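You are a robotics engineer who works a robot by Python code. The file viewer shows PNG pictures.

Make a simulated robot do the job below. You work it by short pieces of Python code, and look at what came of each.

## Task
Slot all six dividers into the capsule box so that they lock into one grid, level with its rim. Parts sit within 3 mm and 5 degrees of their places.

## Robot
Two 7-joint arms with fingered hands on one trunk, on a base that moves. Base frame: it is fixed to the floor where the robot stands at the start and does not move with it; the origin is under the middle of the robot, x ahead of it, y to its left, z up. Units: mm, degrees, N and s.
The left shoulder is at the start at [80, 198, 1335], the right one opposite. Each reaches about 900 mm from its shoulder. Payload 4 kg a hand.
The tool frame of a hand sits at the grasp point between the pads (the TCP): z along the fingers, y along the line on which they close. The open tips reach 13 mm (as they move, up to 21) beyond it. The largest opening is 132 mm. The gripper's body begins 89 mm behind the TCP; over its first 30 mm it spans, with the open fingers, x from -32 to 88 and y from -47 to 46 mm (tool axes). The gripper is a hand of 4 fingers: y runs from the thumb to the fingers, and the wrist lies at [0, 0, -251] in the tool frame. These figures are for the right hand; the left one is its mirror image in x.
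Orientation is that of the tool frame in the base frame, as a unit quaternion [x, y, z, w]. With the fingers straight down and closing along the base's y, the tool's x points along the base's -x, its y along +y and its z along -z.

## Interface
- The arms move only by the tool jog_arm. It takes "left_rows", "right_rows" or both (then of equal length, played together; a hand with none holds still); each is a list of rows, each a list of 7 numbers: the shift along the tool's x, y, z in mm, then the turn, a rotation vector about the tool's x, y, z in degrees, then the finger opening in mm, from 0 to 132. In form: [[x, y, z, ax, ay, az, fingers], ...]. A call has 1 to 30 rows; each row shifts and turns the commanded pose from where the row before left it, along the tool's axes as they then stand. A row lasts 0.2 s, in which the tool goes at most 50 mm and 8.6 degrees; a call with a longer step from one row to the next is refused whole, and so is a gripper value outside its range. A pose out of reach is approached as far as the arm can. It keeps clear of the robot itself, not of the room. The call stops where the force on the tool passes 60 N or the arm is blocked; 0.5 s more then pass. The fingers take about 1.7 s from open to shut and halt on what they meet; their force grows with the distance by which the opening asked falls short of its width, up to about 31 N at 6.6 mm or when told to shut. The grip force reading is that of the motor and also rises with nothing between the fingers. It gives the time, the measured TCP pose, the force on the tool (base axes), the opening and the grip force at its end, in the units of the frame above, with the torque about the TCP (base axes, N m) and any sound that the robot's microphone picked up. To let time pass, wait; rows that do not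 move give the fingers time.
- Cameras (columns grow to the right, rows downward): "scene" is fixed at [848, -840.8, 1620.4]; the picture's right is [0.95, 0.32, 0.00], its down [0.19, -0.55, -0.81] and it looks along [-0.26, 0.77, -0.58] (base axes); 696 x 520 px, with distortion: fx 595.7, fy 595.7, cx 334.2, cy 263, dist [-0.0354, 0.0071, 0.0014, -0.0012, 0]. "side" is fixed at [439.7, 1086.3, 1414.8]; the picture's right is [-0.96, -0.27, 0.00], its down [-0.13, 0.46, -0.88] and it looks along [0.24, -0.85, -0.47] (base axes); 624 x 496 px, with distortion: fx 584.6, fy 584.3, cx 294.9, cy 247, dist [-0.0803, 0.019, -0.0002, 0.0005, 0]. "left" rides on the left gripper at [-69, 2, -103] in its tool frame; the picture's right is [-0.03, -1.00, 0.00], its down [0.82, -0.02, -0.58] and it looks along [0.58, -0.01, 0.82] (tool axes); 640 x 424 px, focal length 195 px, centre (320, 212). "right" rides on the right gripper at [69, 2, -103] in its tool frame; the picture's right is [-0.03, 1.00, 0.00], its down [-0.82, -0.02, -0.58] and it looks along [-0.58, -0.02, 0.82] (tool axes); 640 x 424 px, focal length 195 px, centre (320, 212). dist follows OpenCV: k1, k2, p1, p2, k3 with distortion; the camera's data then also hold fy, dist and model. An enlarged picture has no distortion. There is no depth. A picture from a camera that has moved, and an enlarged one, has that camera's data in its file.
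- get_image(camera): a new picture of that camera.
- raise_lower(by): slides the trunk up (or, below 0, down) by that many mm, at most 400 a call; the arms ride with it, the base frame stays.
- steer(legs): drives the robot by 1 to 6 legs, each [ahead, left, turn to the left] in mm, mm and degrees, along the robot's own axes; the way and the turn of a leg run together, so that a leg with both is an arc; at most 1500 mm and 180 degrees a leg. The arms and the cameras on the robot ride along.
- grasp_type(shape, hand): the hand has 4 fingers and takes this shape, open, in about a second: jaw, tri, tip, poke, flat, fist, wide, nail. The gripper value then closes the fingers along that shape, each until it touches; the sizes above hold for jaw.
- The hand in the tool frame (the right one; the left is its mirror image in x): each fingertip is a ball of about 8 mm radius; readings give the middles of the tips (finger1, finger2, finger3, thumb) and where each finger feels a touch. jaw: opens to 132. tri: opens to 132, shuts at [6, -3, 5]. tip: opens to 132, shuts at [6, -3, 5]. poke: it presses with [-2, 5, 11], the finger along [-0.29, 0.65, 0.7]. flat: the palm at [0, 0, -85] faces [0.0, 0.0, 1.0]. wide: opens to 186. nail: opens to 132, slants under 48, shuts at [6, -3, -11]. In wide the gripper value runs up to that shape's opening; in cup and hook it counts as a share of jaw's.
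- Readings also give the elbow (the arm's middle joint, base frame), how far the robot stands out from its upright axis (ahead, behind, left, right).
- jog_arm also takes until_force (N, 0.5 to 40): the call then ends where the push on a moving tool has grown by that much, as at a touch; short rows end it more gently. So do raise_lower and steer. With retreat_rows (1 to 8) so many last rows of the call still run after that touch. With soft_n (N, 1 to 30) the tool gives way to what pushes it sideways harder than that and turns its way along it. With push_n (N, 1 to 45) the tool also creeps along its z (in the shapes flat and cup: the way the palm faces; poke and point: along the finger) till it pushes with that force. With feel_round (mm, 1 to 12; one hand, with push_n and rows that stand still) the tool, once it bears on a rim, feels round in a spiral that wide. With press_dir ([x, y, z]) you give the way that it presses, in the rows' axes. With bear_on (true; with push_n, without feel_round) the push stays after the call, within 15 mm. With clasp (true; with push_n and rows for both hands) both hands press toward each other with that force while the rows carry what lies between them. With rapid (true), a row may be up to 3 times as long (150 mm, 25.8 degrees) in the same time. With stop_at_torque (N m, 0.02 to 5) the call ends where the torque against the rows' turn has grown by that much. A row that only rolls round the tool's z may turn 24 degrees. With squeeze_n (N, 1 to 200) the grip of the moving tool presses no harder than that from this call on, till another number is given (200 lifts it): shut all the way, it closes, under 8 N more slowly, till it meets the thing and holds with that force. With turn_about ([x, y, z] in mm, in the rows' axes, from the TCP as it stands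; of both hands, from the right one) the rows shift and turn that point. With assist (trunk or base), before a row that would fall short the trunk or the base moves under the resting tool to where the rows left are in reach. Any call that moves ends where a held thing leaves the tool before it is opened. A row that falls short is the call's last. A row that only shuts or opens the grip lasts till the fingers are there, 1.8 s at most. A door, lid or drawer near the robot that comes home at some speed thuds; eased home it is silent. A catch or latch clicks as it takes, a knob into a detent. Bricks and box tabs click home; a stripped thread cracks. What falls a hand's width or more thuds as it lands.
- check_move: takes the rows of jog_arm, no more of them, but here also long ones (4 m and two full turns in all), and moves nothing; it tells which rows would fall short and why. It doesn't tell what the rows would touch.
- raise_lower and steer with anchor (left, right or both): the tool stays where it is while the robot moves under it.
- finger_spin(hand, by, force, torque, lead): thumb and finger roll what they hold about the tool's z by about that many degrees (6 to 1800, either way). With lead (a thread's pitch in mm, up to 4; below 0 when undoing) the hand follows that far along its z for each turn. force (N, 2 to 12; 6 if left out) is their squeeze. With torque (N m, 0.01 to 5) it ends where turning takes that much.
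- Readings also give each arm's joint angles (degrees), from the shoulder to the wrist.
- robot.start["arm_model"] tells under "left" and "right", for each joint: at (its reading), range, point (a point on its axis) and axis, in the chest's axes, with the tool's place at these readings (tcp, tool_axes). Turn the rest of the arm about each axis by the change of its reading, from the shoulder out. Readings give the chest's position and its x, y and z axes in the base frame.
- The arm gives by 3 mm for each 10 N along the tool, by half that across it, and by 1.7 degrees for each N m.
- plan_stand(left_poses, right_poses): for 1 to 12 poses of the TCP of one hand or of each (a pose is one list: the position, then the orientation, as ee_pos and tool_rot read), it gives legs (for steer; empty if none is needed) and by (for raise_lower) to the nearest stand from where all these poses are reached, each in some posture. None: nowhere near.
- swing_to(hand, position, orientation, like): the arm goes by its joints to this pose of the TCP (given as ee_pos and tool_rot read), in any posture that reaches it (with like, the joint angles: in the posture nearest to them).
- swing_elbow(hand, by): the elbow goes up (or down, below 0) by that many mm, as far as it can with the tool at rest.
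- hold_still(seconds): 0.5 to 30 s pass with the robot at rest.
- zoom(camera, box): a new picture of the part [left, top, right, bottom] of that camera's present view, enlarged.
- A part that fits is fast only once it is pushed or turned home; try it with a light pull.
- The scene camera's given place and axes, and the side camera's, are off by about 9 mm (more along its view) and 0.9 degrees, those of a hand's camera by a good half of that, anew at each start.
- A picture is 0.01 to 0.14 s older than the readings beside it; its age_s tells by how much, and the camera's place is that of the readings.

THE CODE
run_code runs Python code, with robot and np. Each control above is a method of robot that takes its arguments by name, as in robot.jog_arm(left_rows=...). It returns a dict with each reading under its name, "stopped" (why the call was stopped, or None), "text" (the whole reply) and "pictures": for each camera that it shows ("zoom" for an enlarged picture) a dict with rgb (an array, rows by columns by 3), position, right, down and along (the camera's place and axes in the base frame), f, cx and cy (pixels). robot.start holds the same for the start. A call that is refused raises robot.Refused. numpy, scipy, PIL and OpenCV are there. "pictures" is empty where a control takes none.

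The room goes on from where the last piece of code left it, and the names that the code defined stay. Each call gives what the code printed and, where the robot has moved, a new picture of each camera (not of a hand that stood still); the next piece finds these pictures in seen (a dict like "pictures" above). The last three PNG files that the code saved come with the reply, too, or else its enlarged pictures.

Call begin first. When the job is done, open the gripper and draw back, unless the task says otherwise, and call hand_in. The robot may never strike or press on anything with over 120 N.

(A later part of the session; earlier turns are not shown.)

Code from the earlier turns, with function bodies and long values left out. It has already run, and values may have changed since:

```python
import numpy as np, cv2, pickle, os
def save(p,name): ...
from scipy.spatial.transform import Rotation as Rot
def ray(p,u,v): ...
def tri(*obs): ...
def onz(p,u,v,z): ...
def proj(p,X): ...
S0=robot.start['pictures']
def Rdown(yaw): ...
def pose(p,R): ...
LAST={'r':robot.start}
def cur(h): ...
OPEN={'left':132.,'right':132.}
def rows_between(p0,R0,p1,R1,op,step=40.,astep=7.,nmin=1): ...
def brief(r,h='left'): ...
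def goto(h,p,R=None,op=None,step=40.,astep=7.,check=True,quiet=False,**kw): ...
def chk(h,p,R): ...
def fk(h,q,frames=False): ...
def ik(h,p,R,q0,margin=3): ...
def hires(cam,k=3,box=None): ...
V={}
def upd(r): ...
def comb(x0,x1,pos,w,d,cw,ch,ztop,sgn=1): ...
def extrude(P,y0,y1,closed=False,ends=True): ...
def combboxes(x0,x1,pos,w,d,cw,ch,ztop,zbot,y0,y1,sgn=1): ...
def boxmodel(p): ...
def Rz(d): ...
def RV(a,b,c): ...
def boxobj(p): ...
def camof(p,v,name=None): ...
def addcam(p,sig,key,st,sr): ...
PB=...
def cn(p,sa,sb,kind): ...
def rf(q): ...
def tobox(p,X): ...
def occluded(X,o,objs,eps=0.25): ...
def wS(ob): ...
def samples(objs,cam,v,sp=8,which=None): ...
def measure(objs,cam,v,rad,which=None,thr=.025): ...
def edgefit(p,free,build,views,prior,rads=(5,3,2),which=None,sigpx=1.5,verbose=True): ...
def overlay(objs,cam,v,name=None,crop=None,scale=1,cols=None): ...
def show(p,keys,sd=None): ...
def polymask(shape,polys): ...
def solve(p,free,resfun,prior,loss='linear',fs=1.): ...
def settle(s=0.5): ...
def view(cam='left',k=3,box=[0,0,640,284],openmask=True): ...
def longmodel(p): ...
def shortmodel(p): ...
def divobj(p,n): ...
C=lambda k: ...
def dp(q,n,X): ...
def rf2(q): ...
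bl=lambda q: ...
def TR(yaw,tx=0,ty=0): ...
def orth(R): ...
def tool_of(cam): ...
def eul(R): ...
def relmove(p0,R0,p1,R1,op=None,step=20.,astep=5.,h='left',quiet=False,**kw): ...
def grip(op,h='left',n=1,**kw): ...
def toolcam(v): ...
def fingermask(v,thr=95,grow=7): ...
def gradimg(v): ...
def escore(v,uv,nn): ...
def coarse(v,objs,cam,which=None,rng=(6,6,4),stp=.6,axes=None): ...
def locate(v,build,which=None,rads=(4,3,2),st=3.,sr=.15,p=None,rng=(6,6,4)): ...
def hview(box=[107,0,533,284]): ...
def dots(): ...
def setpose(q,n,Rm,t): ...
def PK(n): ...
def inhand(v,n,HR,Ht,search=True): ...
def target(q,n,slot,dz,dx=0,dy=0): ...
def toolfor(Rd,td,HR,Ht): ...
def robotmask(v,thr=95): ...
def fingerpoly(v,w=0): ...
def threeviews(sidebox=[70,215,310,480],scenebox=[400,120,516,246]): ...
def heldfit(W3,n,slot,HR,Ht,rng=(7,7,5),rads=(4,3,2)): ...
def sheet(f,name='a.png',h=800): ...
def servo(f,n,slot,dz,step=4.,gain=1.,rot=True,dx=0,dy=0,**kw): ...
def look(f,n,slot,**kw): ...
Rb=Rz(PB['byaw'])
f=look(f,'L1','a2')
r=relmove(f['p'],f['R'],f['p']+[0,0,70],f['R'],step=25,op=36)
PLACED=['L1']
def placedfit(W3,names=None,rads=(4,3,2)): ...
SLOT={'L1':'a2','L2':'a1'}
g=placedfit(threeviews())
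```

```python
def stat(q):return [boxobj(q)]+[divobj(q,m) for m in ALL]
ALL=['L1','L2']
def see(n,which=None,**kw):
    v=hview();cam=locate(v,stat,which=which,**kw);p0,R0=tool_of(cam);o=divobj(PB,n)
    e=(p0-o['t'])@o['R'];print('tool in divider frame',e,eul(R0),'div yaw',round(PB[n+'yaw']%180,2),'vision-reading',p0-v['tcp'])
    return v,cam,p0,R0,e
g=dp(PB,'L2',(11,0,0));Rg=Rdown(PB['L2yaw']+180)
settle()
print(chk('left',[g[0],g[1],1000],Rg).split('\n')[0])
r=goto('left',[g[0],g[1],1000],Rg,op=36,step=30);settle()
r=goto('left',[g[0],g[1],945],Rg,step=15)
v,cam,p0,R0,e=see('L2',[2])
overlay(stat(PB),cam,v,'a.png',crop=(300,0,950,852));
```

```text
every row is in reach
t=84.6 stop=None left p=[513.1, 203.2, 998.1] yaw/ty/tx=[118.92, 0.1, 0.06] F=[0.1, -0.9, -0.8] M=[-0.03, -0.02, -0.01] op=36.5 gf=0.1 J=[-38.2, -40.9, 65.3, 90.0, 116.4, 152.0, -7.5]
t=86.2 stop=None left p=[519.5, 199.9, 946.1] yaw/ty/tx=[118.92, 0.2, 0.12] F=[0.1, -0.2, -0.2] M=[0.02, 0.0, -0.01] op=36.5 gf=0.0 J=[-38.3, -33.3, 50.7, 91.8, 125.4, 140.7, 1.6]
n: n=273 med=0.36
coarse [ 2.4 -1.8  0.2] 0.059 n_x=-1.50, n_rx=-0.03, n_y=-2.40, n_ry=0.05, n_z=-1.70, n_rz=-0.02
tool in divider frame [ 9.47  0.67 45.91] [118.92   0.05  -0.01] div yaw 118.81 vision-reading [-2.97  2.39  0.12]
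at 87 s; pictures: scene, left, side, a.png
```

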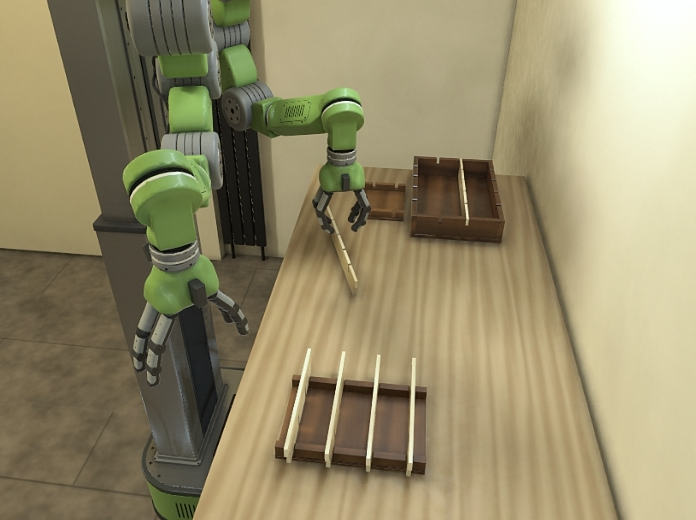

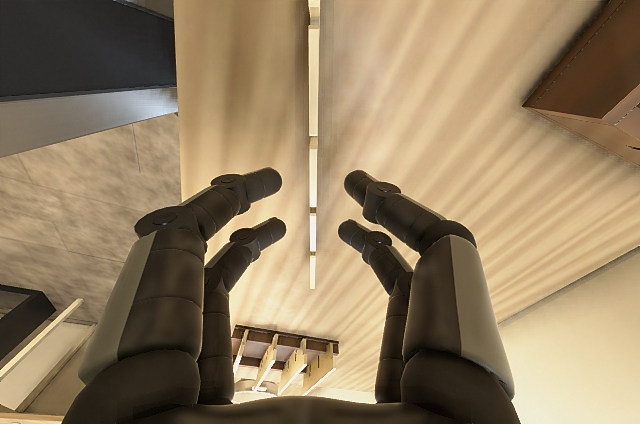

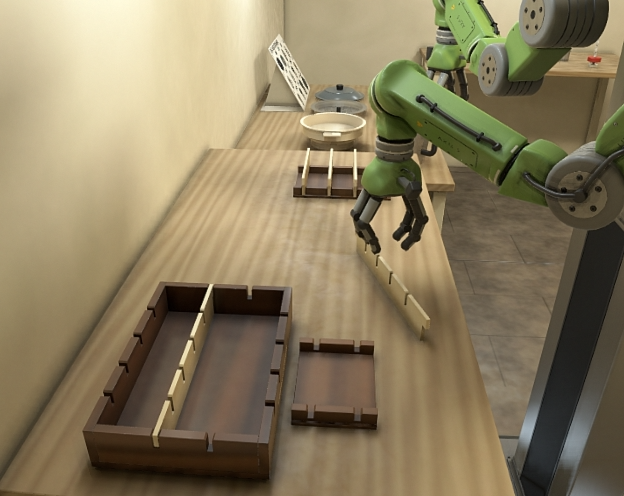

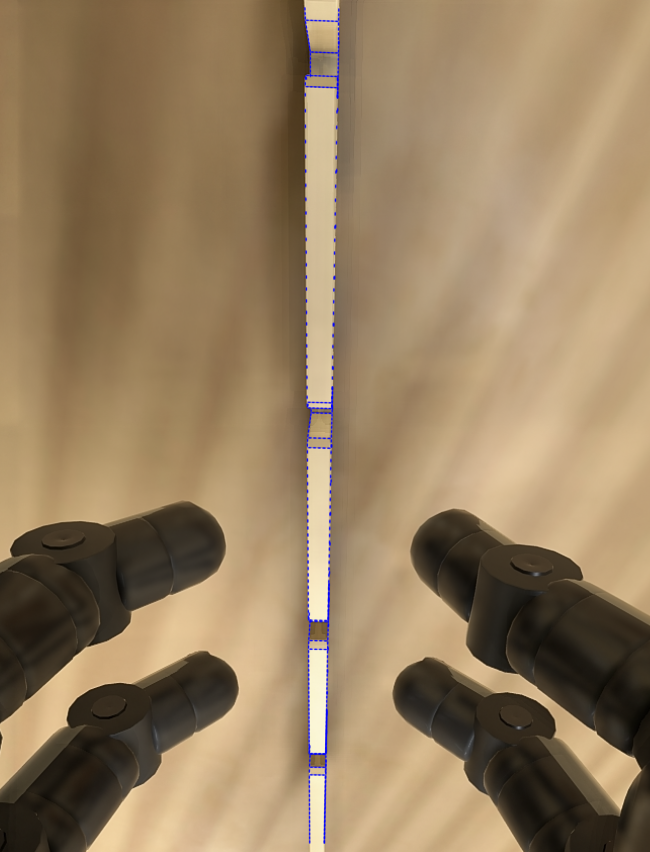

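```python
def approach(n,gx,gz,Rg,which,p0,R0,zs=(12,)):
    for z in zs:
        r=relmove(p0,R0,dp(PB,n,(gx,0,z)),Rg,step=8,until_force=4 if z<10 else None) if z<10 else relmove(p0,R0,dp(PB,n,(gx,0,z)),Rg,step=8)
        v,cam,p0,R0,e=see(n,which)
        if abs(e[1])>3 or r['stopped']:return v,cam,p0,R0,e,False
    r=relmove(p0,R0,dp(PB,n,(gx,0,gz)),Rg,step=4,until_force=4)
    v,cam,p0,R0,e=see(n,which)
    for i in range(3):
        if r['stopped'] or (abs(e[1])<.7 and abs(e[0]-gx)<1.5 and abs(e[2]-gz)<1.3):break
        r=relmove(p0,R0,dp(PB,n,(gx,0,gz)),R0,step=4,until_force=4);v,cam,p0,R0,e=see(n,which)
    return v,cam,p0,R0,e,(not r['stopped']) and abs(e[1])<1.2
def close(sq=20):
    r=grip(14)
    r=upd(robot.jog_arm(left_rows=[[0,0,0,0,0,0,w] for w in (11,8,5,2,0,0,0)],squeeze_n=sq));OPEN['left']=0
    brief(r);print(r['left_fingertips'],r.get('left_touch'),r.get('left_mean force'));return r
v,cam,p0,R0,e,ok=approach('L2',11,-9,Rg,[2],p0,R0)
if ok:
    r=close()
    p,R=cur('left')
    r=relmove(p,R,p+[0,0,12],R,step=4)
    r=relmove(p,R,p+[0,0,100],R,step=20)
    v=hview([107,0,533,424])
    HR,Ht,q,cam=inhand(v,'L2',np.diag([1.,-1,-1])@Rz(-1.5),np.array([-e[0],0,e[2]]))
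    overlay([divobj(q,'L2')],cam,v,'a.png',crop=(400,0,850,1100));
```

```text
t=88.2 stop=None left p=[517.4, 200.3, 913.0] yaw/ty/tx=[118.41, 0.04, 0.16] F=[-0.1, -0.6, -0.5] M=[0.01, 0.0, -0.01] op=36.5 gf=0.1 J=[-38.6, -30.3, 42.9, 93.4, 129.7, 134.7, 5.8]
n: n=251 med=0.32
coarse [ 2.4 -2.4  0.2] 0.058 n_x=-0.52, n_rx=0.00, n_y=-2.69, n_ry=-0.13, n_z=-1.93, n_rz=-0.13
tool in divider frame [ 8.64 -1.51 12.7 ] [118.4   -0.14  -0.21] div yaw 118.81 vision-reading [-2.98  1.66  0.41]
t=90.3 stop=None left p=[520.4, 198.3, 891.7] yaw/ty/tx=[118.76, -0.41, 0.02] F=[-0.4, 0.1, 0.7] M=[0.03, 0.02, 0.0] op=36.5 gf=0.0 J=[-38.6, -27.9, 38.3, 92.6, 133.8, 128.4, 10.4]
n: n=209 med=0.40
coarse [ 3.  -2.4 -1. ] 0.056 n_x=-1.23, n_rx=-0.06, n_y=-2.59, n_ry=0.01, n_z=-1.91, n_rz=-0.03
tool in divider frame [ 12.98   1.06 -10.18] [118.84   0.36   0.37] div yaw 118.81 vision-reading [-2.04  1.   -1.48]
t=91.5 stop=None left p=[519.7, 198.5, 892.8] yaw/ty/tx=[118.82, -0.61, -0.09] F=[0.5, -0.2, -0.7] M=[0.04, -0.01, -0.06] op=36.5 gf=0.3 J=[-38.8, -28.4, 38.4, 93.1, 133.8, 128.5, 10.4]
n: n=185 med=0.29
coarse [ 4.2 -2.4 -1.6] 0.056 n_x=-2.12, n_rx=-0.03, n_y=-2.60, n_ry=-0.06, n_z=-2.33, n_rz=-0.07
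tool in divider frame [11.31 -0.73 -9.2 ] [118.84   0.21   0.33] div yaw 118.81 vision-reading [-3.4   1.59 -1.09]
t=92.5 stop=None left p=[519.9, 198.8, 893.3] yaw/ty/tx=[118.82, -0.61, -0.09] F=[0.9, 0.7, -0.6] M=[-0.01, 0.0, -0.03] op=36.5 gf=0.0 J=[-38.7, -28.4, 38.5, 93.1, 133.7, 128.7, 10.3]
n: n=206 med=0.34
coarse [ 2.4 -1.8 -1.6] 0.057 n_x=-0.75, n_rx=-0.04, n_y=-1.34, n_ry=-0.22, n_z=-2.46, n_rz=-0.04
tool in divider frame [11.12 -0.26 -8.58] [118.85   0.21   0.39] div yaw 118.81 vision-reading [-3.39  1.48 -1.07]
t=94.3 stop=None left p=[519.8, 198.8, 893.3] yaw/ty/tx=[118.82, -0.61, -0.09] F=[-0.2, 0.2, -0.2] M=[-0.02, 0.03, 0.0] op=14.1 gf=0.0 J=[-38.7, -28.4, 38.5, 93.1, 133.7, 128.7, 10.3]
[[-17.5, 13.3, 5.4], [18.3, 14.2, 5.4], [17.6, -13.4, 5.7], [-18.0, -14.1, 5.3]]
t=96.0 stop=None left p=[519.8, 198.9, 893.1] yaw/ty/tx=[118.82, -0.57, 0.06] F=[-0.1, 0.4, 1.2] M=[0.05, 0.0, 0.0] op=9.9 gf=20.1 J=[-38.7, -28.4, 38.5, 93.0, 133.6, 128.7, 10.2]
[[-18.6, 6.8, 2.8], [18.0, 7.9, 3.6], [17.8, -7.9, 3.0], [-18.0, -10.3, 3.0]] [[-17.5, 1.1, 3.3], [19.2, 3.6, 3.1], [18.3, -2.8, 2.6], [-18.7, -4.9, 3.3]] [0.07, 0.14, 0.03]
t=97.1 stop=None left p=[520.0, 198.5, 905.2] yaw/ty/tx=[118.82, -0.61, -0.09] F=[-1.0, -0.2, -0.2] M=[0.0, 0.0, -0.01] op=9.9 gf=20.0 J=[-38.6, -29.2, 40.7, 93.5, 131.6, 131.8, 8.2]
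t=98.7 stop=None left p=[518.0, 198.9, 1007.4] yaw/ty/tx=[118.82, -0.45, -0.13] F=[-1.0, -0.2, 0.0] M=[0.0, -0.05, 0.01] op=9.9 gf=20.3 J=[-38.5, -39.1, 65.3, 90.1, 112.9, 156.0, -10.8]
none: n=238 med=0.20
in hand t [-10.89  -1.93  -8.9 ] rot change [-0.41 -0.58 -1.75] sd [0.12 0.23 0.44 0.02 0.11 0.2 ]
at 99 s; pictures: scene, left, side, a.png
```

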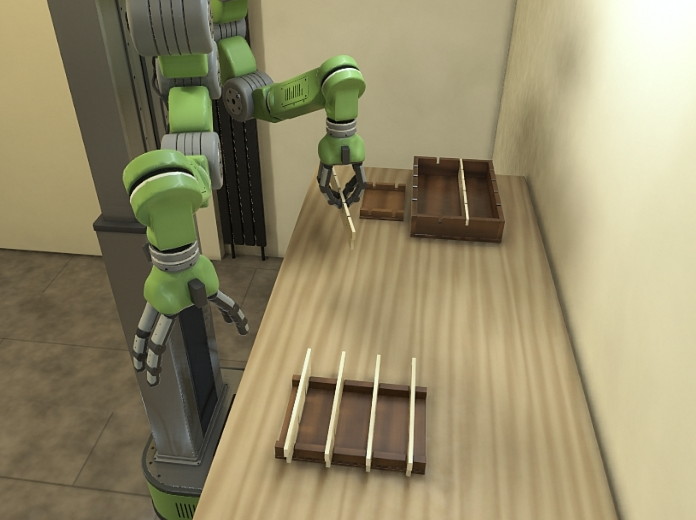

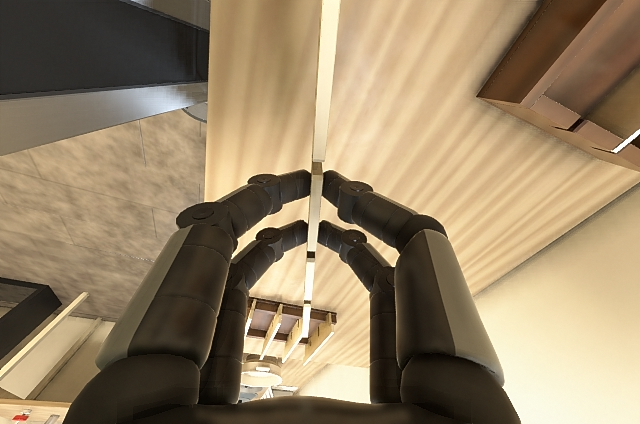

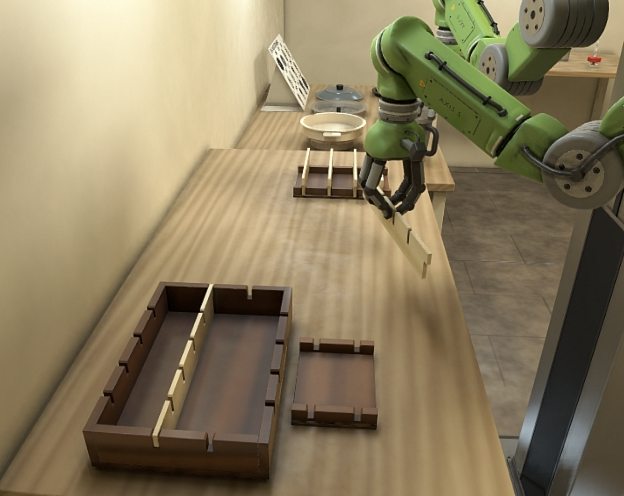

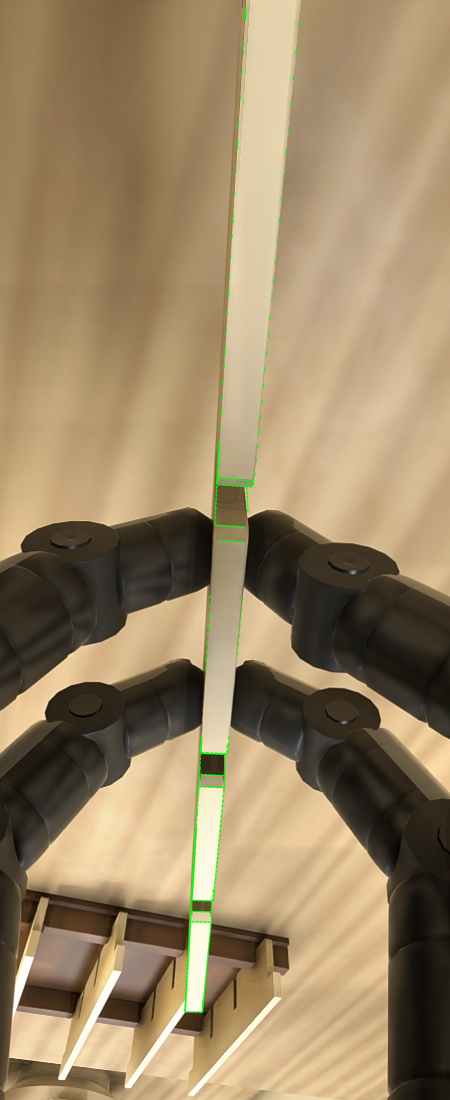

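```python
ALL=['L1']
pt,Rt=toolfor(*target(PB,'L2','a1',95),HR,Ht);print(pt,eul(Rt))
r=goto('left',[640,280,1005],Rdown(150),step=25,astep=5);settle()
print(chk('left',[660,400,1005],Rt).split('\n')[0])
r=goto('left',[660,400,1005],Rt,step=25,astep=5);settle()
r=goto('left',pt,Rt,step=20);settle()
pt,Rt=toolfor(*target(PB,'L2','a1',68),HR,Ht)
r=goto('left',pt,Rt,step=10)
W3=threeviews();f=heldfit(W3,'L2','a1',HR,Ht);sheet(f,h=700)
```

```text
[ 684.73  515.37 1000.01] [283.46   0.43  -0.56]
t=101.5 stop=None left p=[640.3, 280.2, 1001.4] yaw/ty/tx=[150.23, 0.41, 0.23] F=[0.6, -0.2, -0.1] M=[-0.02, 0.01, 0.0] op=10.0 gf=20.4 J=[-19.1, -15.3, 56.7, 73.1, 115.4, 153.1, 3.7]
every row is in reach
t=107.9 stop=None left p=[660.3, 400.6, 1005.9] yaw/ty/tx=[-76.44, -0.17, -0.71] F=[0.0, 0.1, -0.1] M=[0.01, 0.0, -0.01] op=9.9 gf=19.8 J=[-1.1, -3.5, 40.6, 81.3, 105.6, 165.0, 108.6]
t=110.1 stop=None left p=[686.0, 515.7, 998.6] yaw/ty/tx=[-76.76, 0.05, -0.98] F=[-0.6, -0.2, -1.1] M=[0.01, 0.0, 0.04] op=9.4 gf=20.4 J=[12.5, 12.1, 28.2, 74.5, 115.4, 154.3, 104.5]
t=111.6 stop=None left p=[684.6, 515.4, 974.2] yaw/ty/tx=[-76.35, 0.53, -1.04] F=[0.9, 0.0, -0.6] M=[0.01, 0.0, -0.01] op=9.4 gf=20.4 J=[12.5, 14.0, 22.1, 76.5, 119.1, 149.8, 108.9]
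n: n=651 med=0.18
coarse [-1.6  0.8 -0.8] 0.051 n_x=-1.34, n_rx=-0.06, n_y=-0.33, n_ry=-0.04, n_z=-1.44, n_rz=0.03
n: n=925 med=0.21  Fs: n=1288 med=0.25  Fc: n=958 med=0.34
box moved [ 0.03 -0.   -0.01] | in hand [-11.03  -1.88  -9.15] change [-0.14  0.05 -0.25] [-1.1   0.88  0.46]
ERR along/across/up [-1.56 -0.05 69.34] roll/pitch/yaw [-0.75  1.09  0.66] sd [0.04 0.1  0.09 0.02 0.09 0.06]
at 112 s; pictures: scene, left, side, a.png
```

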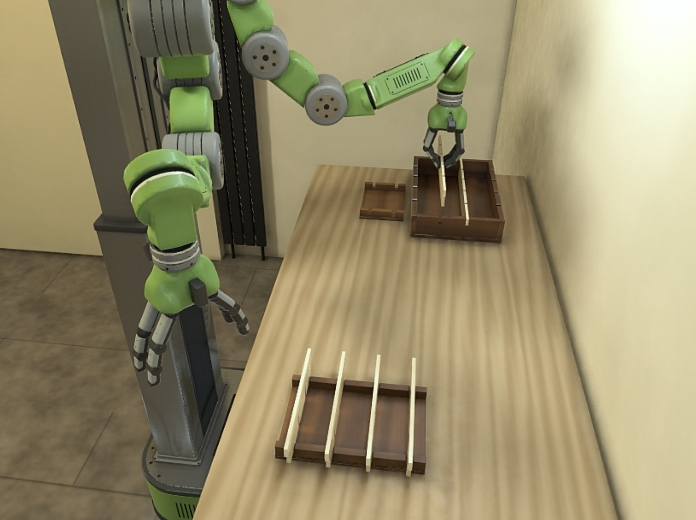

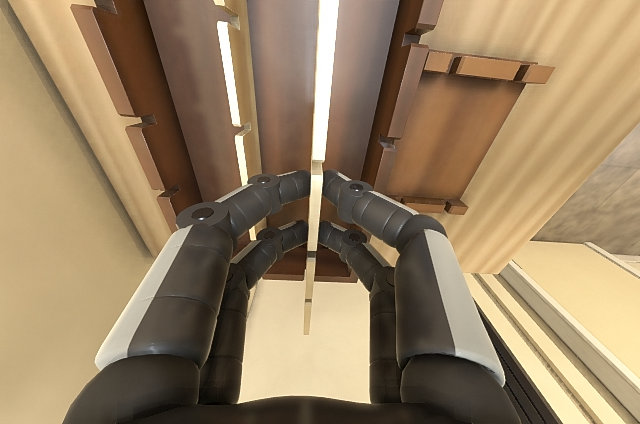

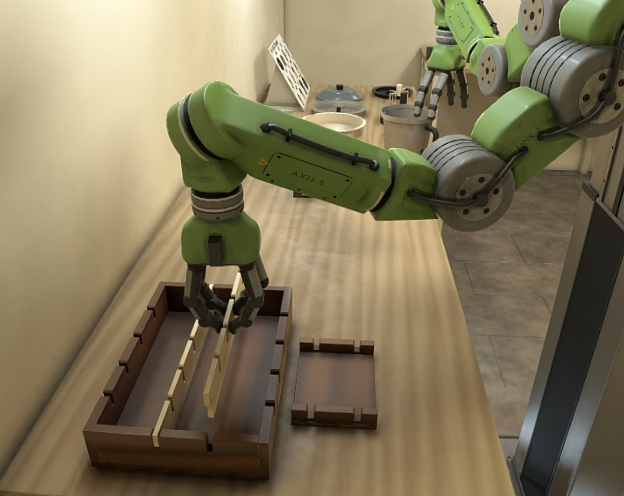

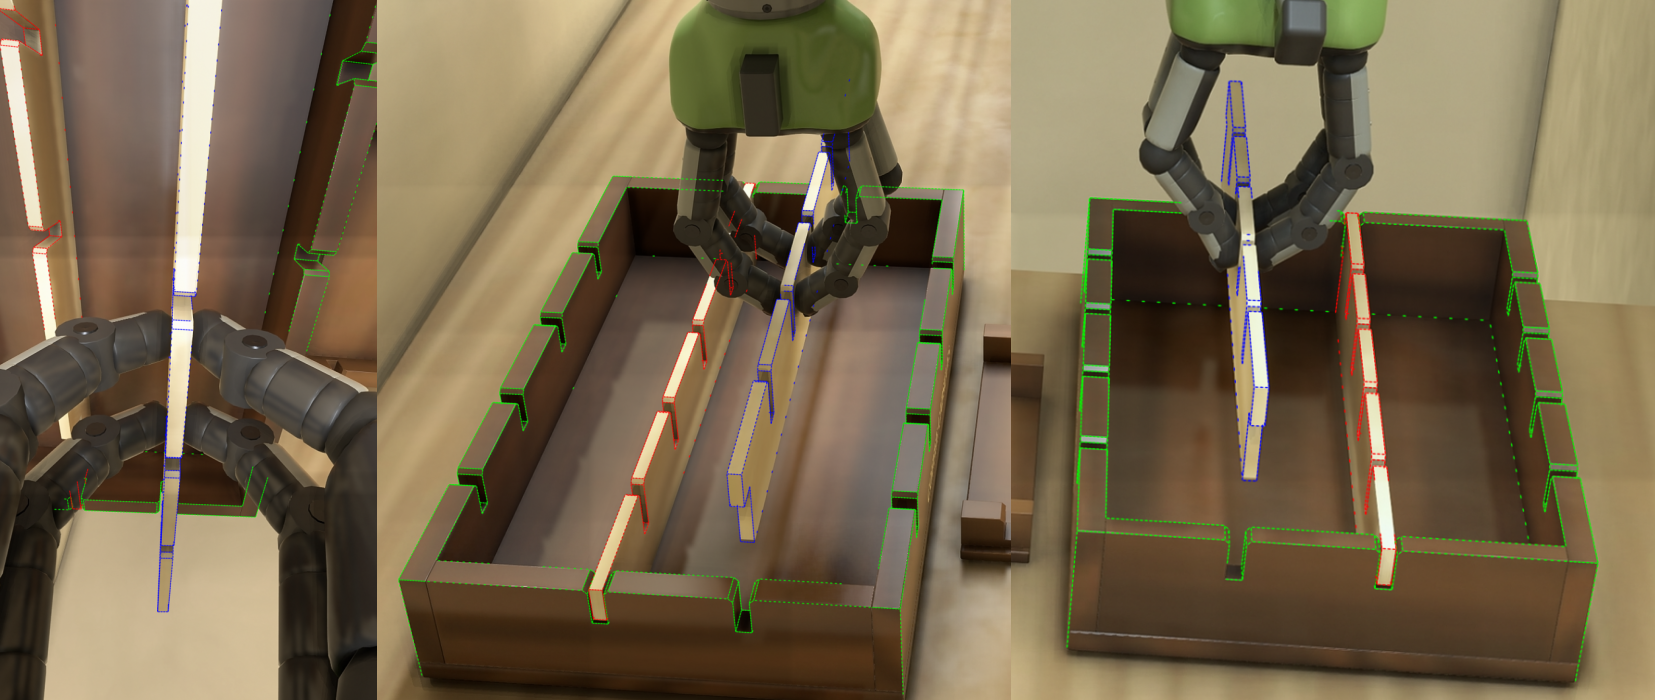

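```python
import io,contextlib
def qlook(f,n,slot,**kw):
    b=io.StringIO()
    with contextlib.redirect_stdout(b):f=look(f,n,slot,**kw)
    print('\n'.join(b.getvalue().strip().split('\n')[2:]),'F',LAST['r'].get('left_mean force'));return f
def endserr(f,half):
    e,er=f['e'],f['er'];return abs(e[1])+abs(np.radians(er[2]))*half
r=servo(f,'L2','a1',57);f=qlook(f,'L2','a1')
for i in range(3):
    if endserr(f,160)<1.3 and abs(f['er'][1])<.5 and abs(f['e'][0])<1.3:break
    r=servo(f,'L2','a1',56,gain=.8,rot=abs(f['er'][2])>.2 or abs(f['er'][1])>.4);f=qlook(f,'L2','a1')
if endserr(f,160)<1.6:
    r=servo(f,'L2','a1',36,step=3,gain=.8,rot=False,until_force=4);f=qlook(f,'L2','a1')
    if not r['stopped']:
        r=servo(f,'L2','a1',22,step=2.5,gain=.8,rot=False,until_force=4);f=qlook(f,'L2','a1')
sheet(f,h=500)
```

```text
t=113.1 stop=None left p=[683.4, 515.3, 962.0] yaw/ty/tx=[-76.93, 1.27, 0.43] F=[0.9, 0.7, -1.2] M=[0.03, -0.01, 0.02] op=9.4 gf=19.8 J=[11.8, 14.7, 19.8, 76.4, 120.4, 146.1, 111.3]
n: n=907 med=0.21  Fs: n=1310 med=0.26  Fc: n=942 med=0.36
box moved [ 0.03 -0.   -0.01] | in hand [-11.07  -1.89  -9.2 ] change [-0.04 -0.   -0.05] [0.01 0.01 0.01]
ERR along/across/up [ 0.28  0.1  57.19] roll/pitch/yaw [-0.32 -0.43  0.12] sd [0.04 0.1  0.1  0.02 0.09 0.07] F [0.16, 0.01, -0.74]
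t=115.5 stop=None left p=[683.0, 515.7, 942.0] yaw/ty/tx=[-76.93, 1.27, 0.43] F=[-0.4, -1.9, -1.0] M=[0.0, -0.01, -0.01] op=9.6 gf=19.7 J=[11.7, 15.5, 16.1, 76.5, 125.0, 140.2, 116.0]
n: n=885 med=0.27  Fs: n=1301 med=0.27  Fc: n=928 med=0.35
box moved [ 0.03 -0.01 -0.01] | in hand [-10.82  -1.78  -9.22] change [ 0.25  0.1  -0.02] [ 0.24  0.1  -0.35]
ERR along/across/up [-0.42  0.39 36.8 ] roll/pitch/yaw [-0.08 -0.33 -0.21] sd [0.04 0.1  0.11 0.02 0.1  0.07] F [-0.12, -0.22, -0.51]
t=117.6 stop=None left p=[683.4, 516.2, 926.0] yaw/ty/tx=[-76.93, 1.27, 0.43] F=[-0.2, -1.6, 0.1] M=[0.03, -0.02, 0.01] op=9.6 gf=19.9 J=[11.9, 16.3, 13.6, 75.8, 128.2, 135.8, 119.1]
n: n=855 med=0.31  Fs: n=1251 med=0.26  Fc: n=901 med=0.35
box moved [ 0.03 -0.01 -0.01] | in hand [-10.89  -1.75  -9.26] change [-0.07  0.03 -0.04] [ 0.06 -0.02 -0.02]
ERR along/across/up [ 0.57 -0.22 21.8 ] roll/pitch/yaw [-0.02 -0.35 -0.22] sd [0.04 0.1  0.11 0.02 0.09 0.07] F [0.33, -1.14, -0.23]
at 118 s; pictures: scene, left, side, a.png
```

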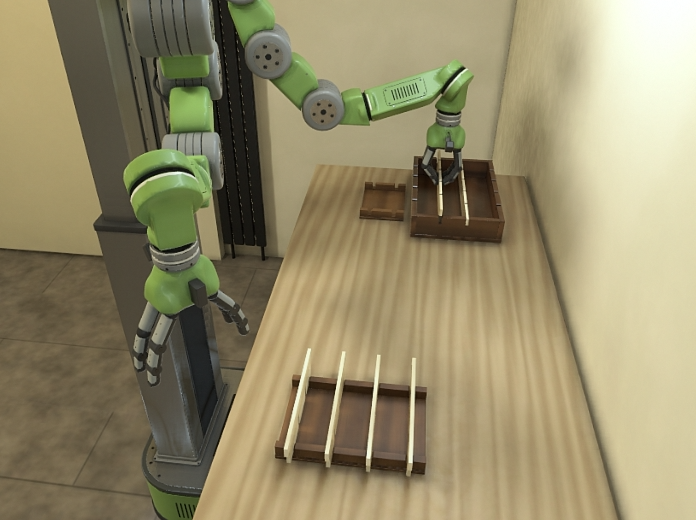

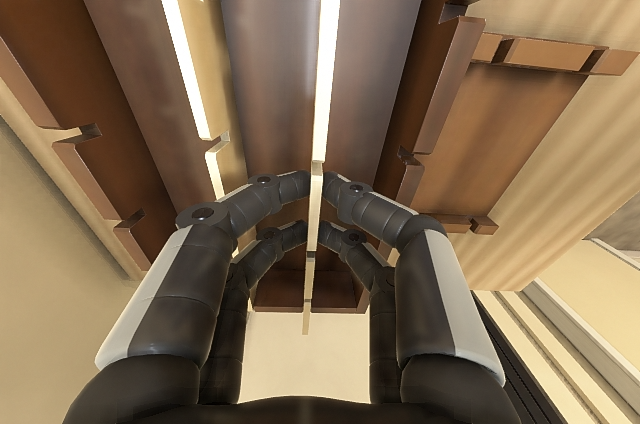

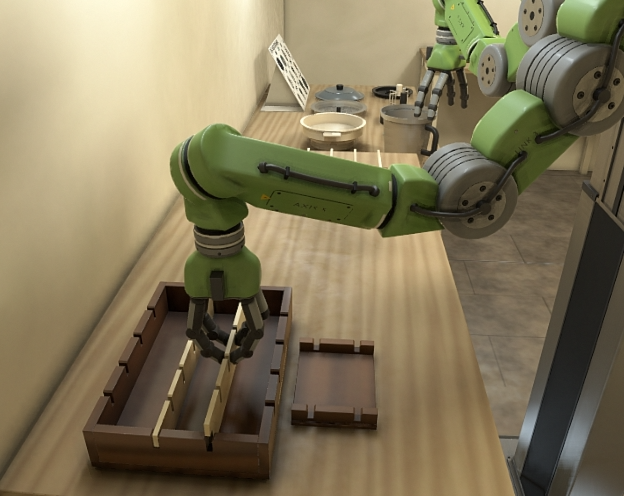

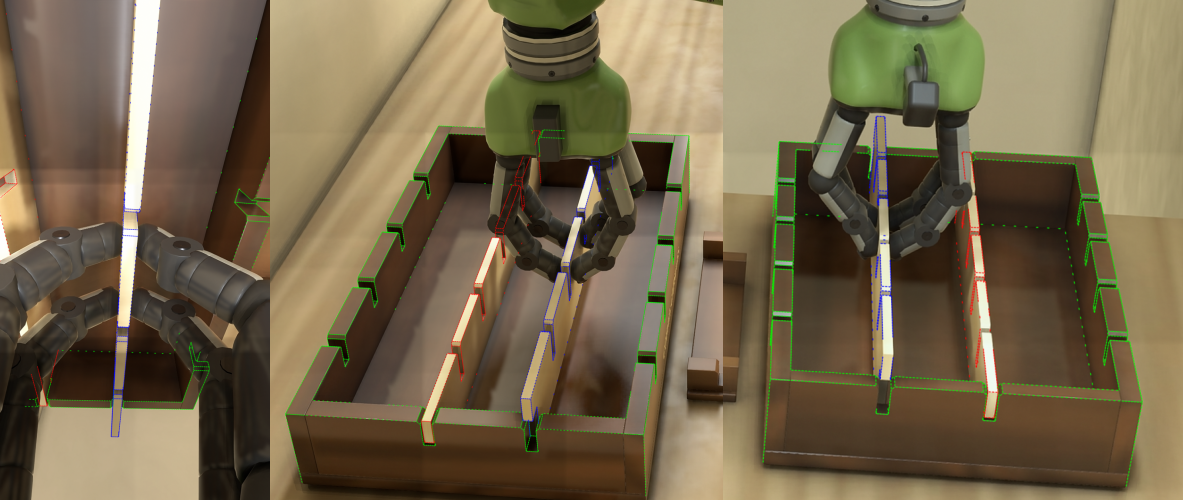

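```python
r=servo(f,'L2','a1',9,step=2,gain=1,rot=False,until_force=4);f=qlook(f,'L2','a1')
if not r['stopped']:
    r=servo(f,'L2','a1',-2,step=1.5,gain=.8,rot=False,until_force=5);f=qlook(f,'L2','a1')
sheet(f,h=600)
```

```text
t=119.9 stop=None left p=[683.8, 514.6, 913.8] yaw/ty/tx=[-76.93, 1.27, 0.43] F=[-0.3, -0.4, -1.3] M=[0.01, 0.0, -0.02] op=9.6 gf=19.7 J=[11.7, 16.7, 11.8, 75.2, 130.6, 132.2, 121.7]
n: n=840 med=0.33  Fs: n=1191 med=0.27  Fc: n=899 med=0.36
box moved [ 0.03 -0.02 -0.01] | in hand [-10.95  -1.72  -9.21] change [-0.06  0.04  0.05] [0.08 0.04 0.18]
ERR along/across/up [-0.7  -0.4   9.15] roll/pitch/yaw [ 0.07 -0.32 -0.04] sd [0.04 0.09 0.11 0.02 0.1  0.07] F [0.24, 0.24, -0.53]
t=122.2 stop=None left p=[683.8, 515.3, 904.6] yaw/ty/tx=[-76.93, 1.18, 0.35] F=[-0.6, 0.5, 2.3] M=[-0.04, 0.01, -0.01] op=9.6 gf=20.3 J=[11.7, 17.0, 10.6, 74.6, 132.4, 129.6, 123.4]
n: n=811 med=0.38  Fs: n=1175 med=0.28  Fc: n=899 med=0.36
box moved [ 0.03 -0.01 -0.01] | in hand [-10.92  -1.72  -9.44] change [ 0.03 -0.   -0.23] [-0.06  0.26 -0.04]
ERR along/across/up [-0.63  0.3  -0.24] roll/pitch/yaw [-0.05  0.01 -0.09] sd [0.04 0.1  0.11 0.02 0.1  0.08] F [-0.34, 0.74, 2.59]
at 123 s; pictures: scene, left, side, a.png
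```

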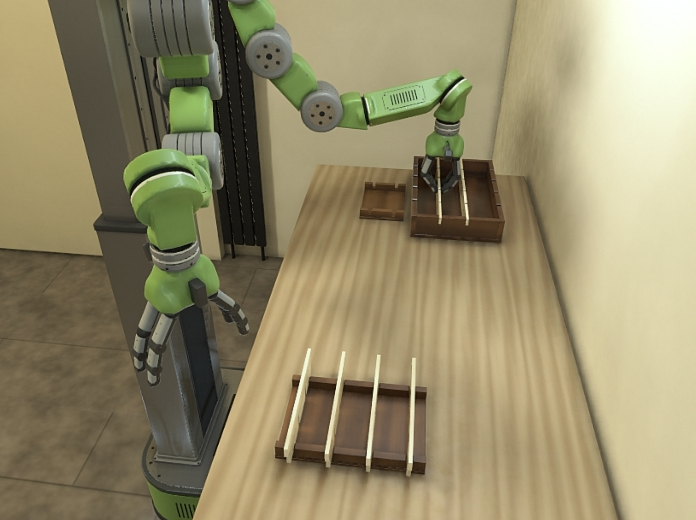

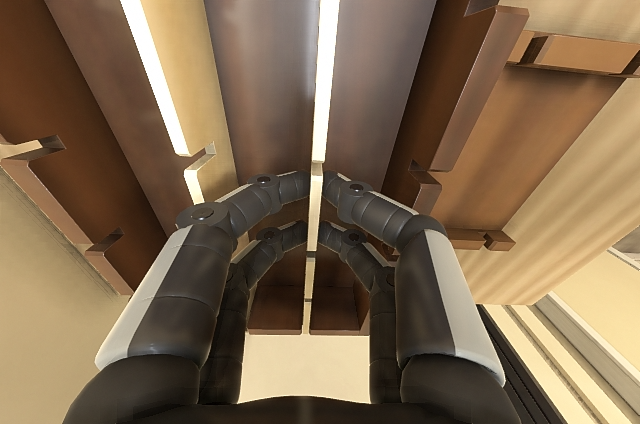

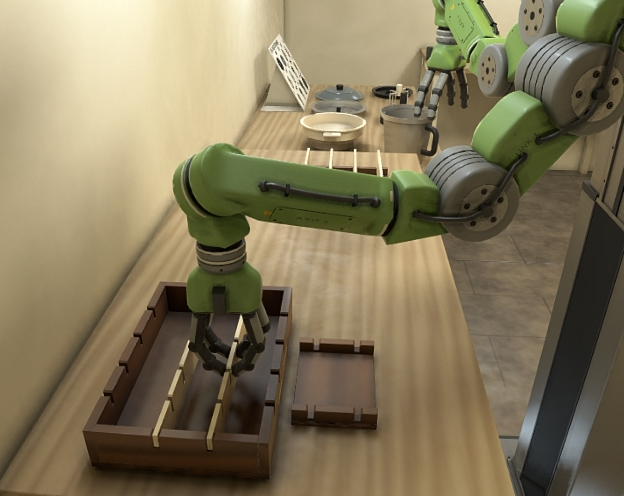

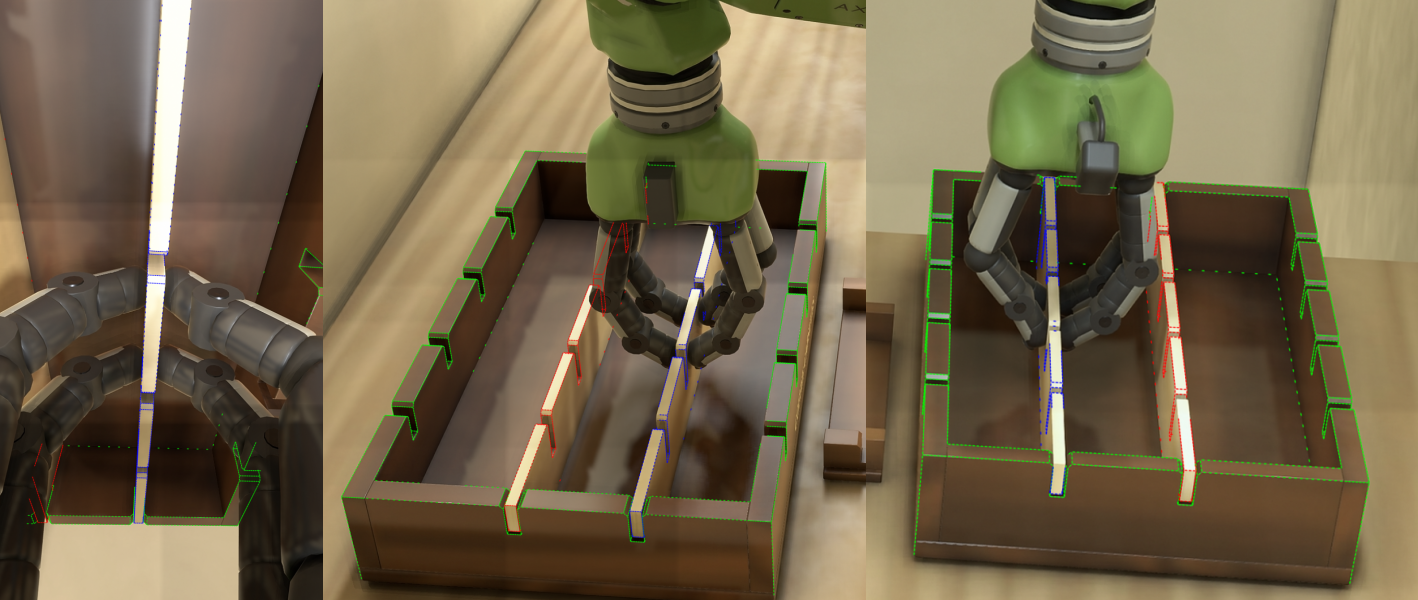

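```python
for i in range(4):
    if f['e'][0]>-.25:break
    r=relmove(f['p'],f['R'],f['p']+Rb@np.array([0,.55,.4 if i==0 else 0]),f['R']);f=qlook(f,'L2','a1')
r=grip(24)
r=relmove(f['p'],f['R'],f['p']+[0,0,30],f['R'],step=6,until_force=5)
r=relmove(f['p'],f['R'],f['p']+[0,0,70],f['R'],step=25,op=36)
for k in PK('L2'):PB[k]=f['q'][k]
PLACED=['L1','L2'];ALL=['L1','L2']
g=placedfit(threeviews());sheet(g,h=500)
```

```text
t=123.1 stop=None left p=[683.5, 515.3, 904.6] yaw/ty/tx=[-76.93, 1.25, 0.26] F=[0.8, -0.3, 2.7] M=[-0.03, 0.01, 0.03] op=9.6 gf=20.2 J=[11.8, 17.0, 10.6, 74.6, 132.4, 129.6, 123.4]
n: n=809 med=0.36  Fs: n=1173 med=0.27  Fc: n=886 med=0.36
box moved [ 0.03 -0.01 -0.01] | in hand [-10.98  -1.73  -9.42] change [-0.06 -0.01  0.02] [-0.1  -0.02  0.03]
ERR along/across/up [-0.53  0.37 -0.24] roll/pitch/yaw [-0.11  0.   -0.07] sd [0.04 0.1  0.11 0.02 0.1  0.08] F [0.76, -0.58, 1.96]
t=123.9 stop=None left p=[683.5, 515.4, 904.6] yaw/ty/tx=[-76.93, 1.27, 0.43] F=[0.6, -0.4, 1.9] M=[-0.04, -0.03, 0.0] op=9.6 gf=20.4 J=[11.8, 17.0, 10.6, 74.6, 132.4, 129.6, 123.3]
n: n=801 med=0.35  Fs: n=1168 med=0.27  Fc: n=898 med=0.36
box moved [ 0.03 -0.01 -0.01] | in hand [-11.    -1.73  -9.42] change [-0.02  0.   -0.  ] [-0.    0.02 -0.01]
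ERR along/across/up [-0.5   0.38 -0.24] roll/pitch/yaw [-0.12  0.01 -0.07] sd [0.04 0.1  0.11 0.02 0.1  0.08] F [0.36, -0.87, 1.69]
t=124.7 stop=None left p=[683.4, 515.5, 904.6] yaw/ty/tx=[-76.93, 1.27, 0.43] F=[1.1, -1.0, 1.5] M=[-0.06, 0.01, 0.0] op=9.6 gf=19.4 J=[11.8, 17.0, 10.6, 74.6, 132.4, 129.6, 123.3]
n: n=786 med=0.35  Fs: n=1169 med=0.27  Fc: n=897 med=0.36
box moved [ 0.03 -0.02 -0.01] | in hand [-10.97  -1.72  -9.38] change [0.03 0.01 0.04] [0.   0.   0.04]
ERR along/across/up [ 0.15  0.52 -0.26] roll/pitch/yaw [-0.1   0.   -0.02] sd [0.04 0.1  0.11 0.02 0.1  0.08] F [0.61, -0.62, 1.71]
t=126.5 stop=None left p=[681.7, 516.7, 904.5] yaw/ty/tx=[-76.93, 1.27, 0.43] F=[-0.1, 0.2, -0.5] M=[0.0, 0.01, 0.05] op=25.3 gf=0.0 J=[11.9, 17.0, 10.6, 74.6, 132.4, 129.5, 123.3]
[[-17.8, 18.6, 5.3], [17.5, 18.5, 4.7], [17.5, -18.9, 4.9], [-18.7, -20.2, 4.8]]
t=128.1 stop=None left p=[684.5, 518.7, 932.0] yaw/ty/tx=[-76.93, 1.18, 0.35] F=[0.2, -0.3, -0.7] M=[-0.01, 0.03, -0.01] op=25.0 gf=0.0 J=[11.9, 16.3, 14.2, 75.8, 127.5, 136.7, 118.3]
t=129.1 stop=None left p=[683.4, 517.8, 1004.4] yaw/ty/tx=[-76.93, 1.18, 0.35] F=[-0.1, 0.8, -0.9] M=[-0.02, -0.03, 0.04] op=36.5 gf=0.0 J=[12.0, 13.2, 27.5, 75.1, 109.4, 159.0, 100.0]
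n: n=892 med=0.23
coarse [-1.2 -0.   0.2] 0.056 n_x=-1.16, n_rx=-0.04, n_y=-0.76, n_ry=-0.04, n_z=0.01, n_rz=0.01
n: n=892 med=0.23  Fs: n=1315 med=0.25  Fc: n=1008 med=0.35
box moved [ 0.04  0.01 -0.02]
L1 along/across/up [ 0.3  -0.03 -0.27] roll/pitch/yaw [-0.15  0.02 -0.01]
L2 along/across/up [ 0.12  0.54 -0.23] roll/pitch/yaw [-0.08  0.01 -0.  ]
at 130 s; pictures: scene, left, side, a.png
```

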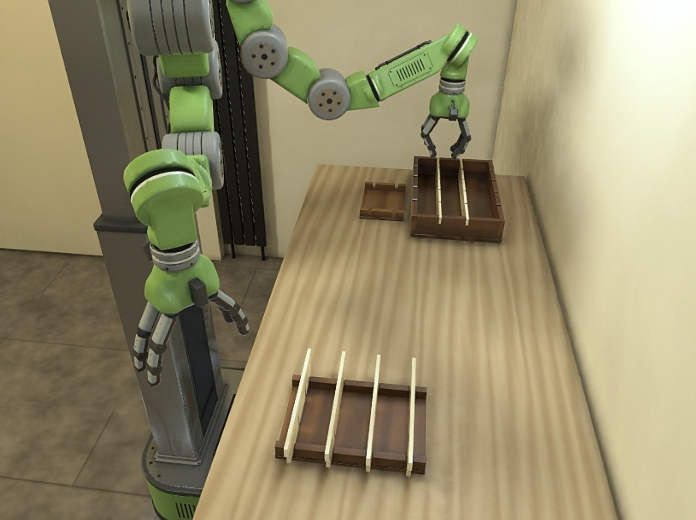

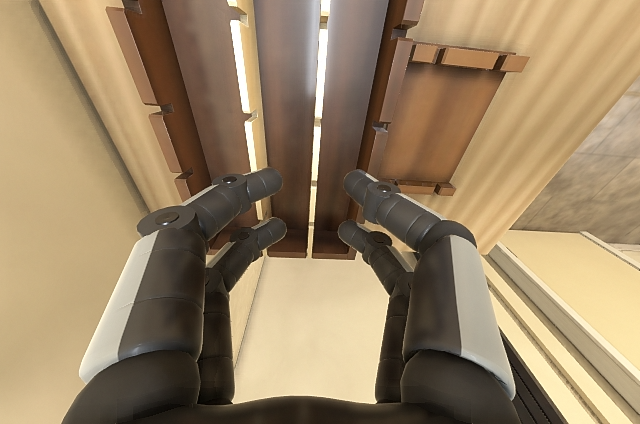

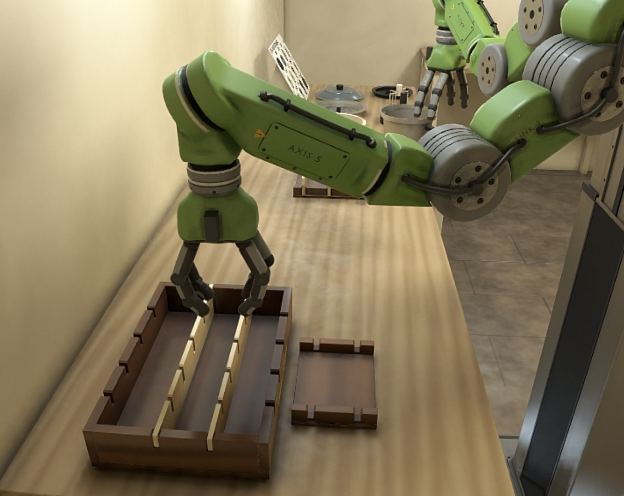

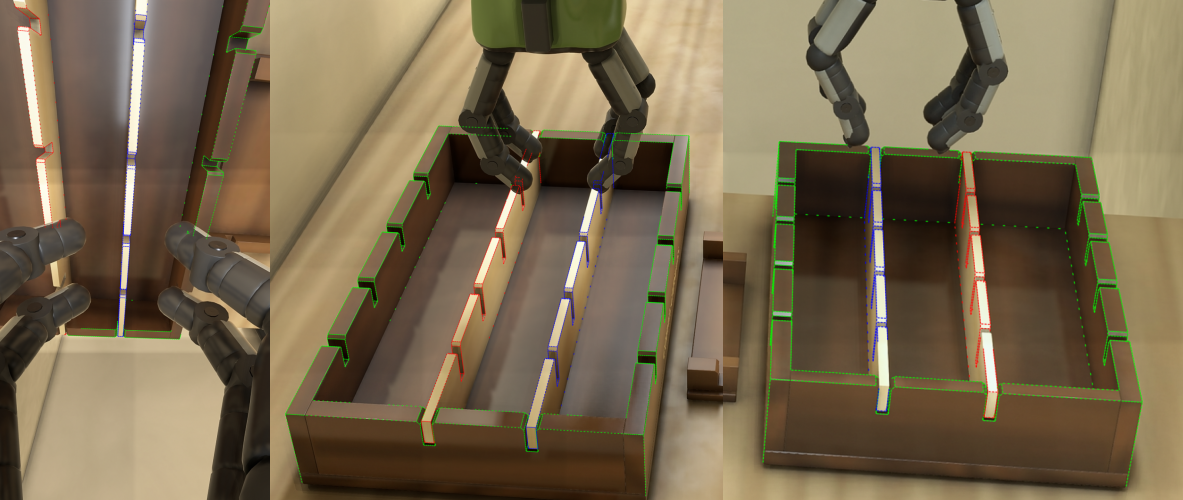

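```python
RT=Rz(11.2)
def uv_(X):return np.array(X)@RT
def W_(u,v,z):return RT@np.array([u,v,z])
print('leg foot',uv_(onz(S0['left'],510,68,0)),uv_(onz(S0['left'],510,78,0)))
print('other leg',uv_(onz(S0['right'],283,55,0)))
print('pot handle',[uv_(tri((S0['right'],60,5),(S0['side'],436,133))[0])], 'pot rim', uv_(tri((S0['right'],108,185),(S0['side'],385,118))[0]))
r=goto('left',[600,330,1030],Rdown(200),step=30);settle()
pr_=W_(240-70,80-470,1045)
print(chk('right',pr_,Rdown(-60)))
r=goto('right',pr_,Rdown(-60));print(r['stands out'],r['right_elbow'])
```

```text
leg foot [ 315.38 -738.2     0.  ] [ 275.38 -752.47    0.  ]
other leg [ 322.47 -757.94    0.  ]
pot handle [array([ 341.33, -803.09,  871.95])] pot rim [ 487.09 -898.58  879.5 ]
t=132.4 stop=None left p=[602.1, 329.7, 1031.9] yaw/ty/tx=[-160.3, 0.13, 0.09] F=[-0.2, -0.8, 0.0] M=[0.01, 0.04, 0.0] op=36.5 gf=0.1 J=[-11.5, -28.8, 68.5, 77.5, 108.9, 160.5, 39.0]
right hand would fall short: row 3, 4 (row 3: joint 1 at its end (1 is at the shoulder); short by 12.0 mm and 1.0 degrees; no clear posture reaches the last pose from here; it does with the base -71.0 mm ahead and 71.0 to the left; it does with the tool turned by [4.0, 14.0, 0.0] degrees about the base axes; with assist the robot looks for a place from which the rows are in reach)
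right fingertips at the last pose, as now bent (base frame): [[296.0, -296.0, 1040.0], [314.0, -327.0, 1040.0], [186.0, -401.0, 1040.0], [168.0, -370.0, 1040.0]]
t=134.1 stop=None right p=[306.7, -340.8, 1045.9] yaw/ty/tx=[-51.03, -0.25, 0.26] F=[0.4, 0.4, 0.5] M=[0.02, -0.01, -0.03] op=131.7 gf=0.0 J=[106.9, -48.1, 81.7, 82.1, 112.5, 156.8, -22.4]
[476.0, 275.0, 277.0, 536.0] [332.8, -50.3, 1196.5]
at 134 s; pictures: scene, right, left, side
```

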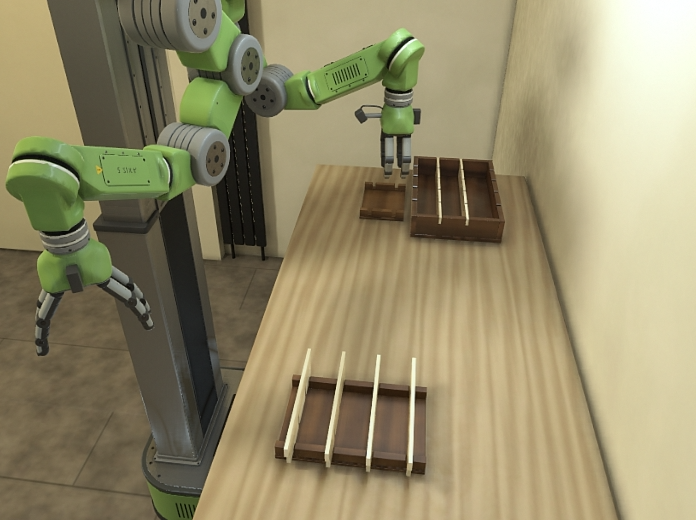

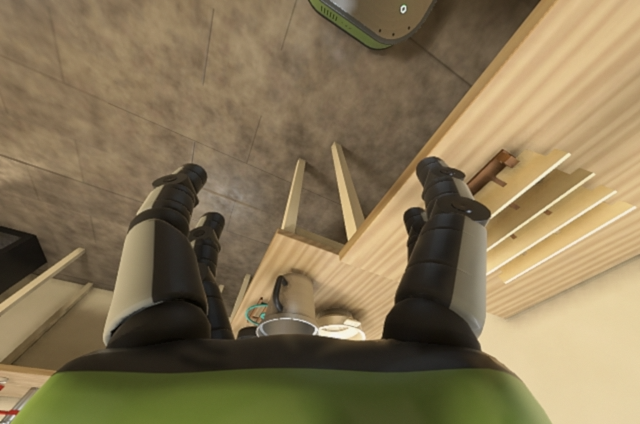

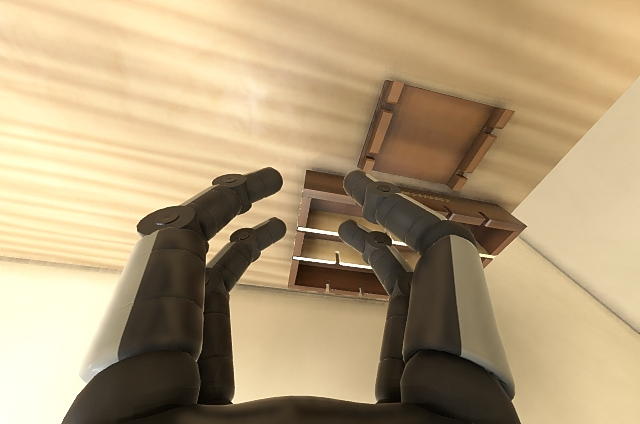

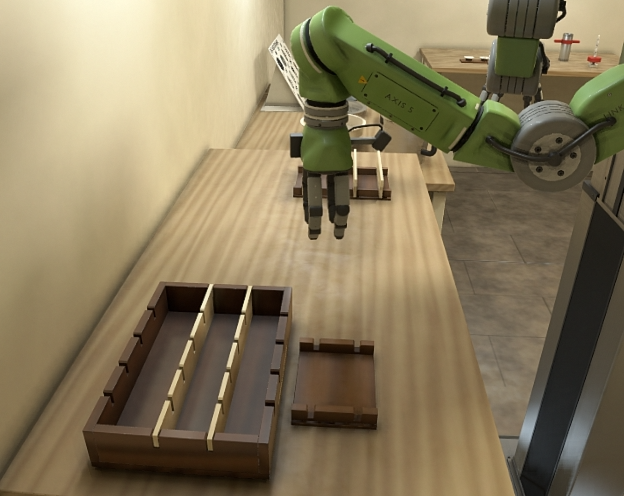

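```python
print('leg',uv_(onz(seen['right'],336,145,0)))
settle()
r=goto('right',W_(275,-400,1048),Rdown(-45))
r=upd(robot.steer(legs=[[0,-280,0]]));print(r['stopped'],r['robot x, y, heading']);settle()
r=goto('left',W_(470,-330,1030),Rdown(191),op=132,step=30)
V[10]=view();save(V[10],'a.png')
```

```text
leg [ 442.02 -586.93    0.  ]
t=136.1 stop=None right p=[349.1, -340.8, 1047.4] yaw/ty/tx=[-45.03, 0.15, -0.06] F=[0.4, 0.0, -0.2] M=[-0.01, 0.01, -0.01] op=131.7 gf=0.1 J=[98.6, -48.2, 80.9, 83.7, 111.9, 157.1, -20.4]
None [272.4, -148.8, 11.4]
t=142.5 stop=None left p=[527.6, -234.0, 1030.0] yaw/ty/tx=[-168.64, 0.01, 0.11] F=[-0.5, 0.0, -1.6] M=[0.01, -0.02, -0.02] op=131.5 gf=0.1 J=[-65.2, -20.8, 61.9, 77.2, 104.7, 165.0, 79.9]
at 143 s; pictures: scene, right, left, side, a.png
```

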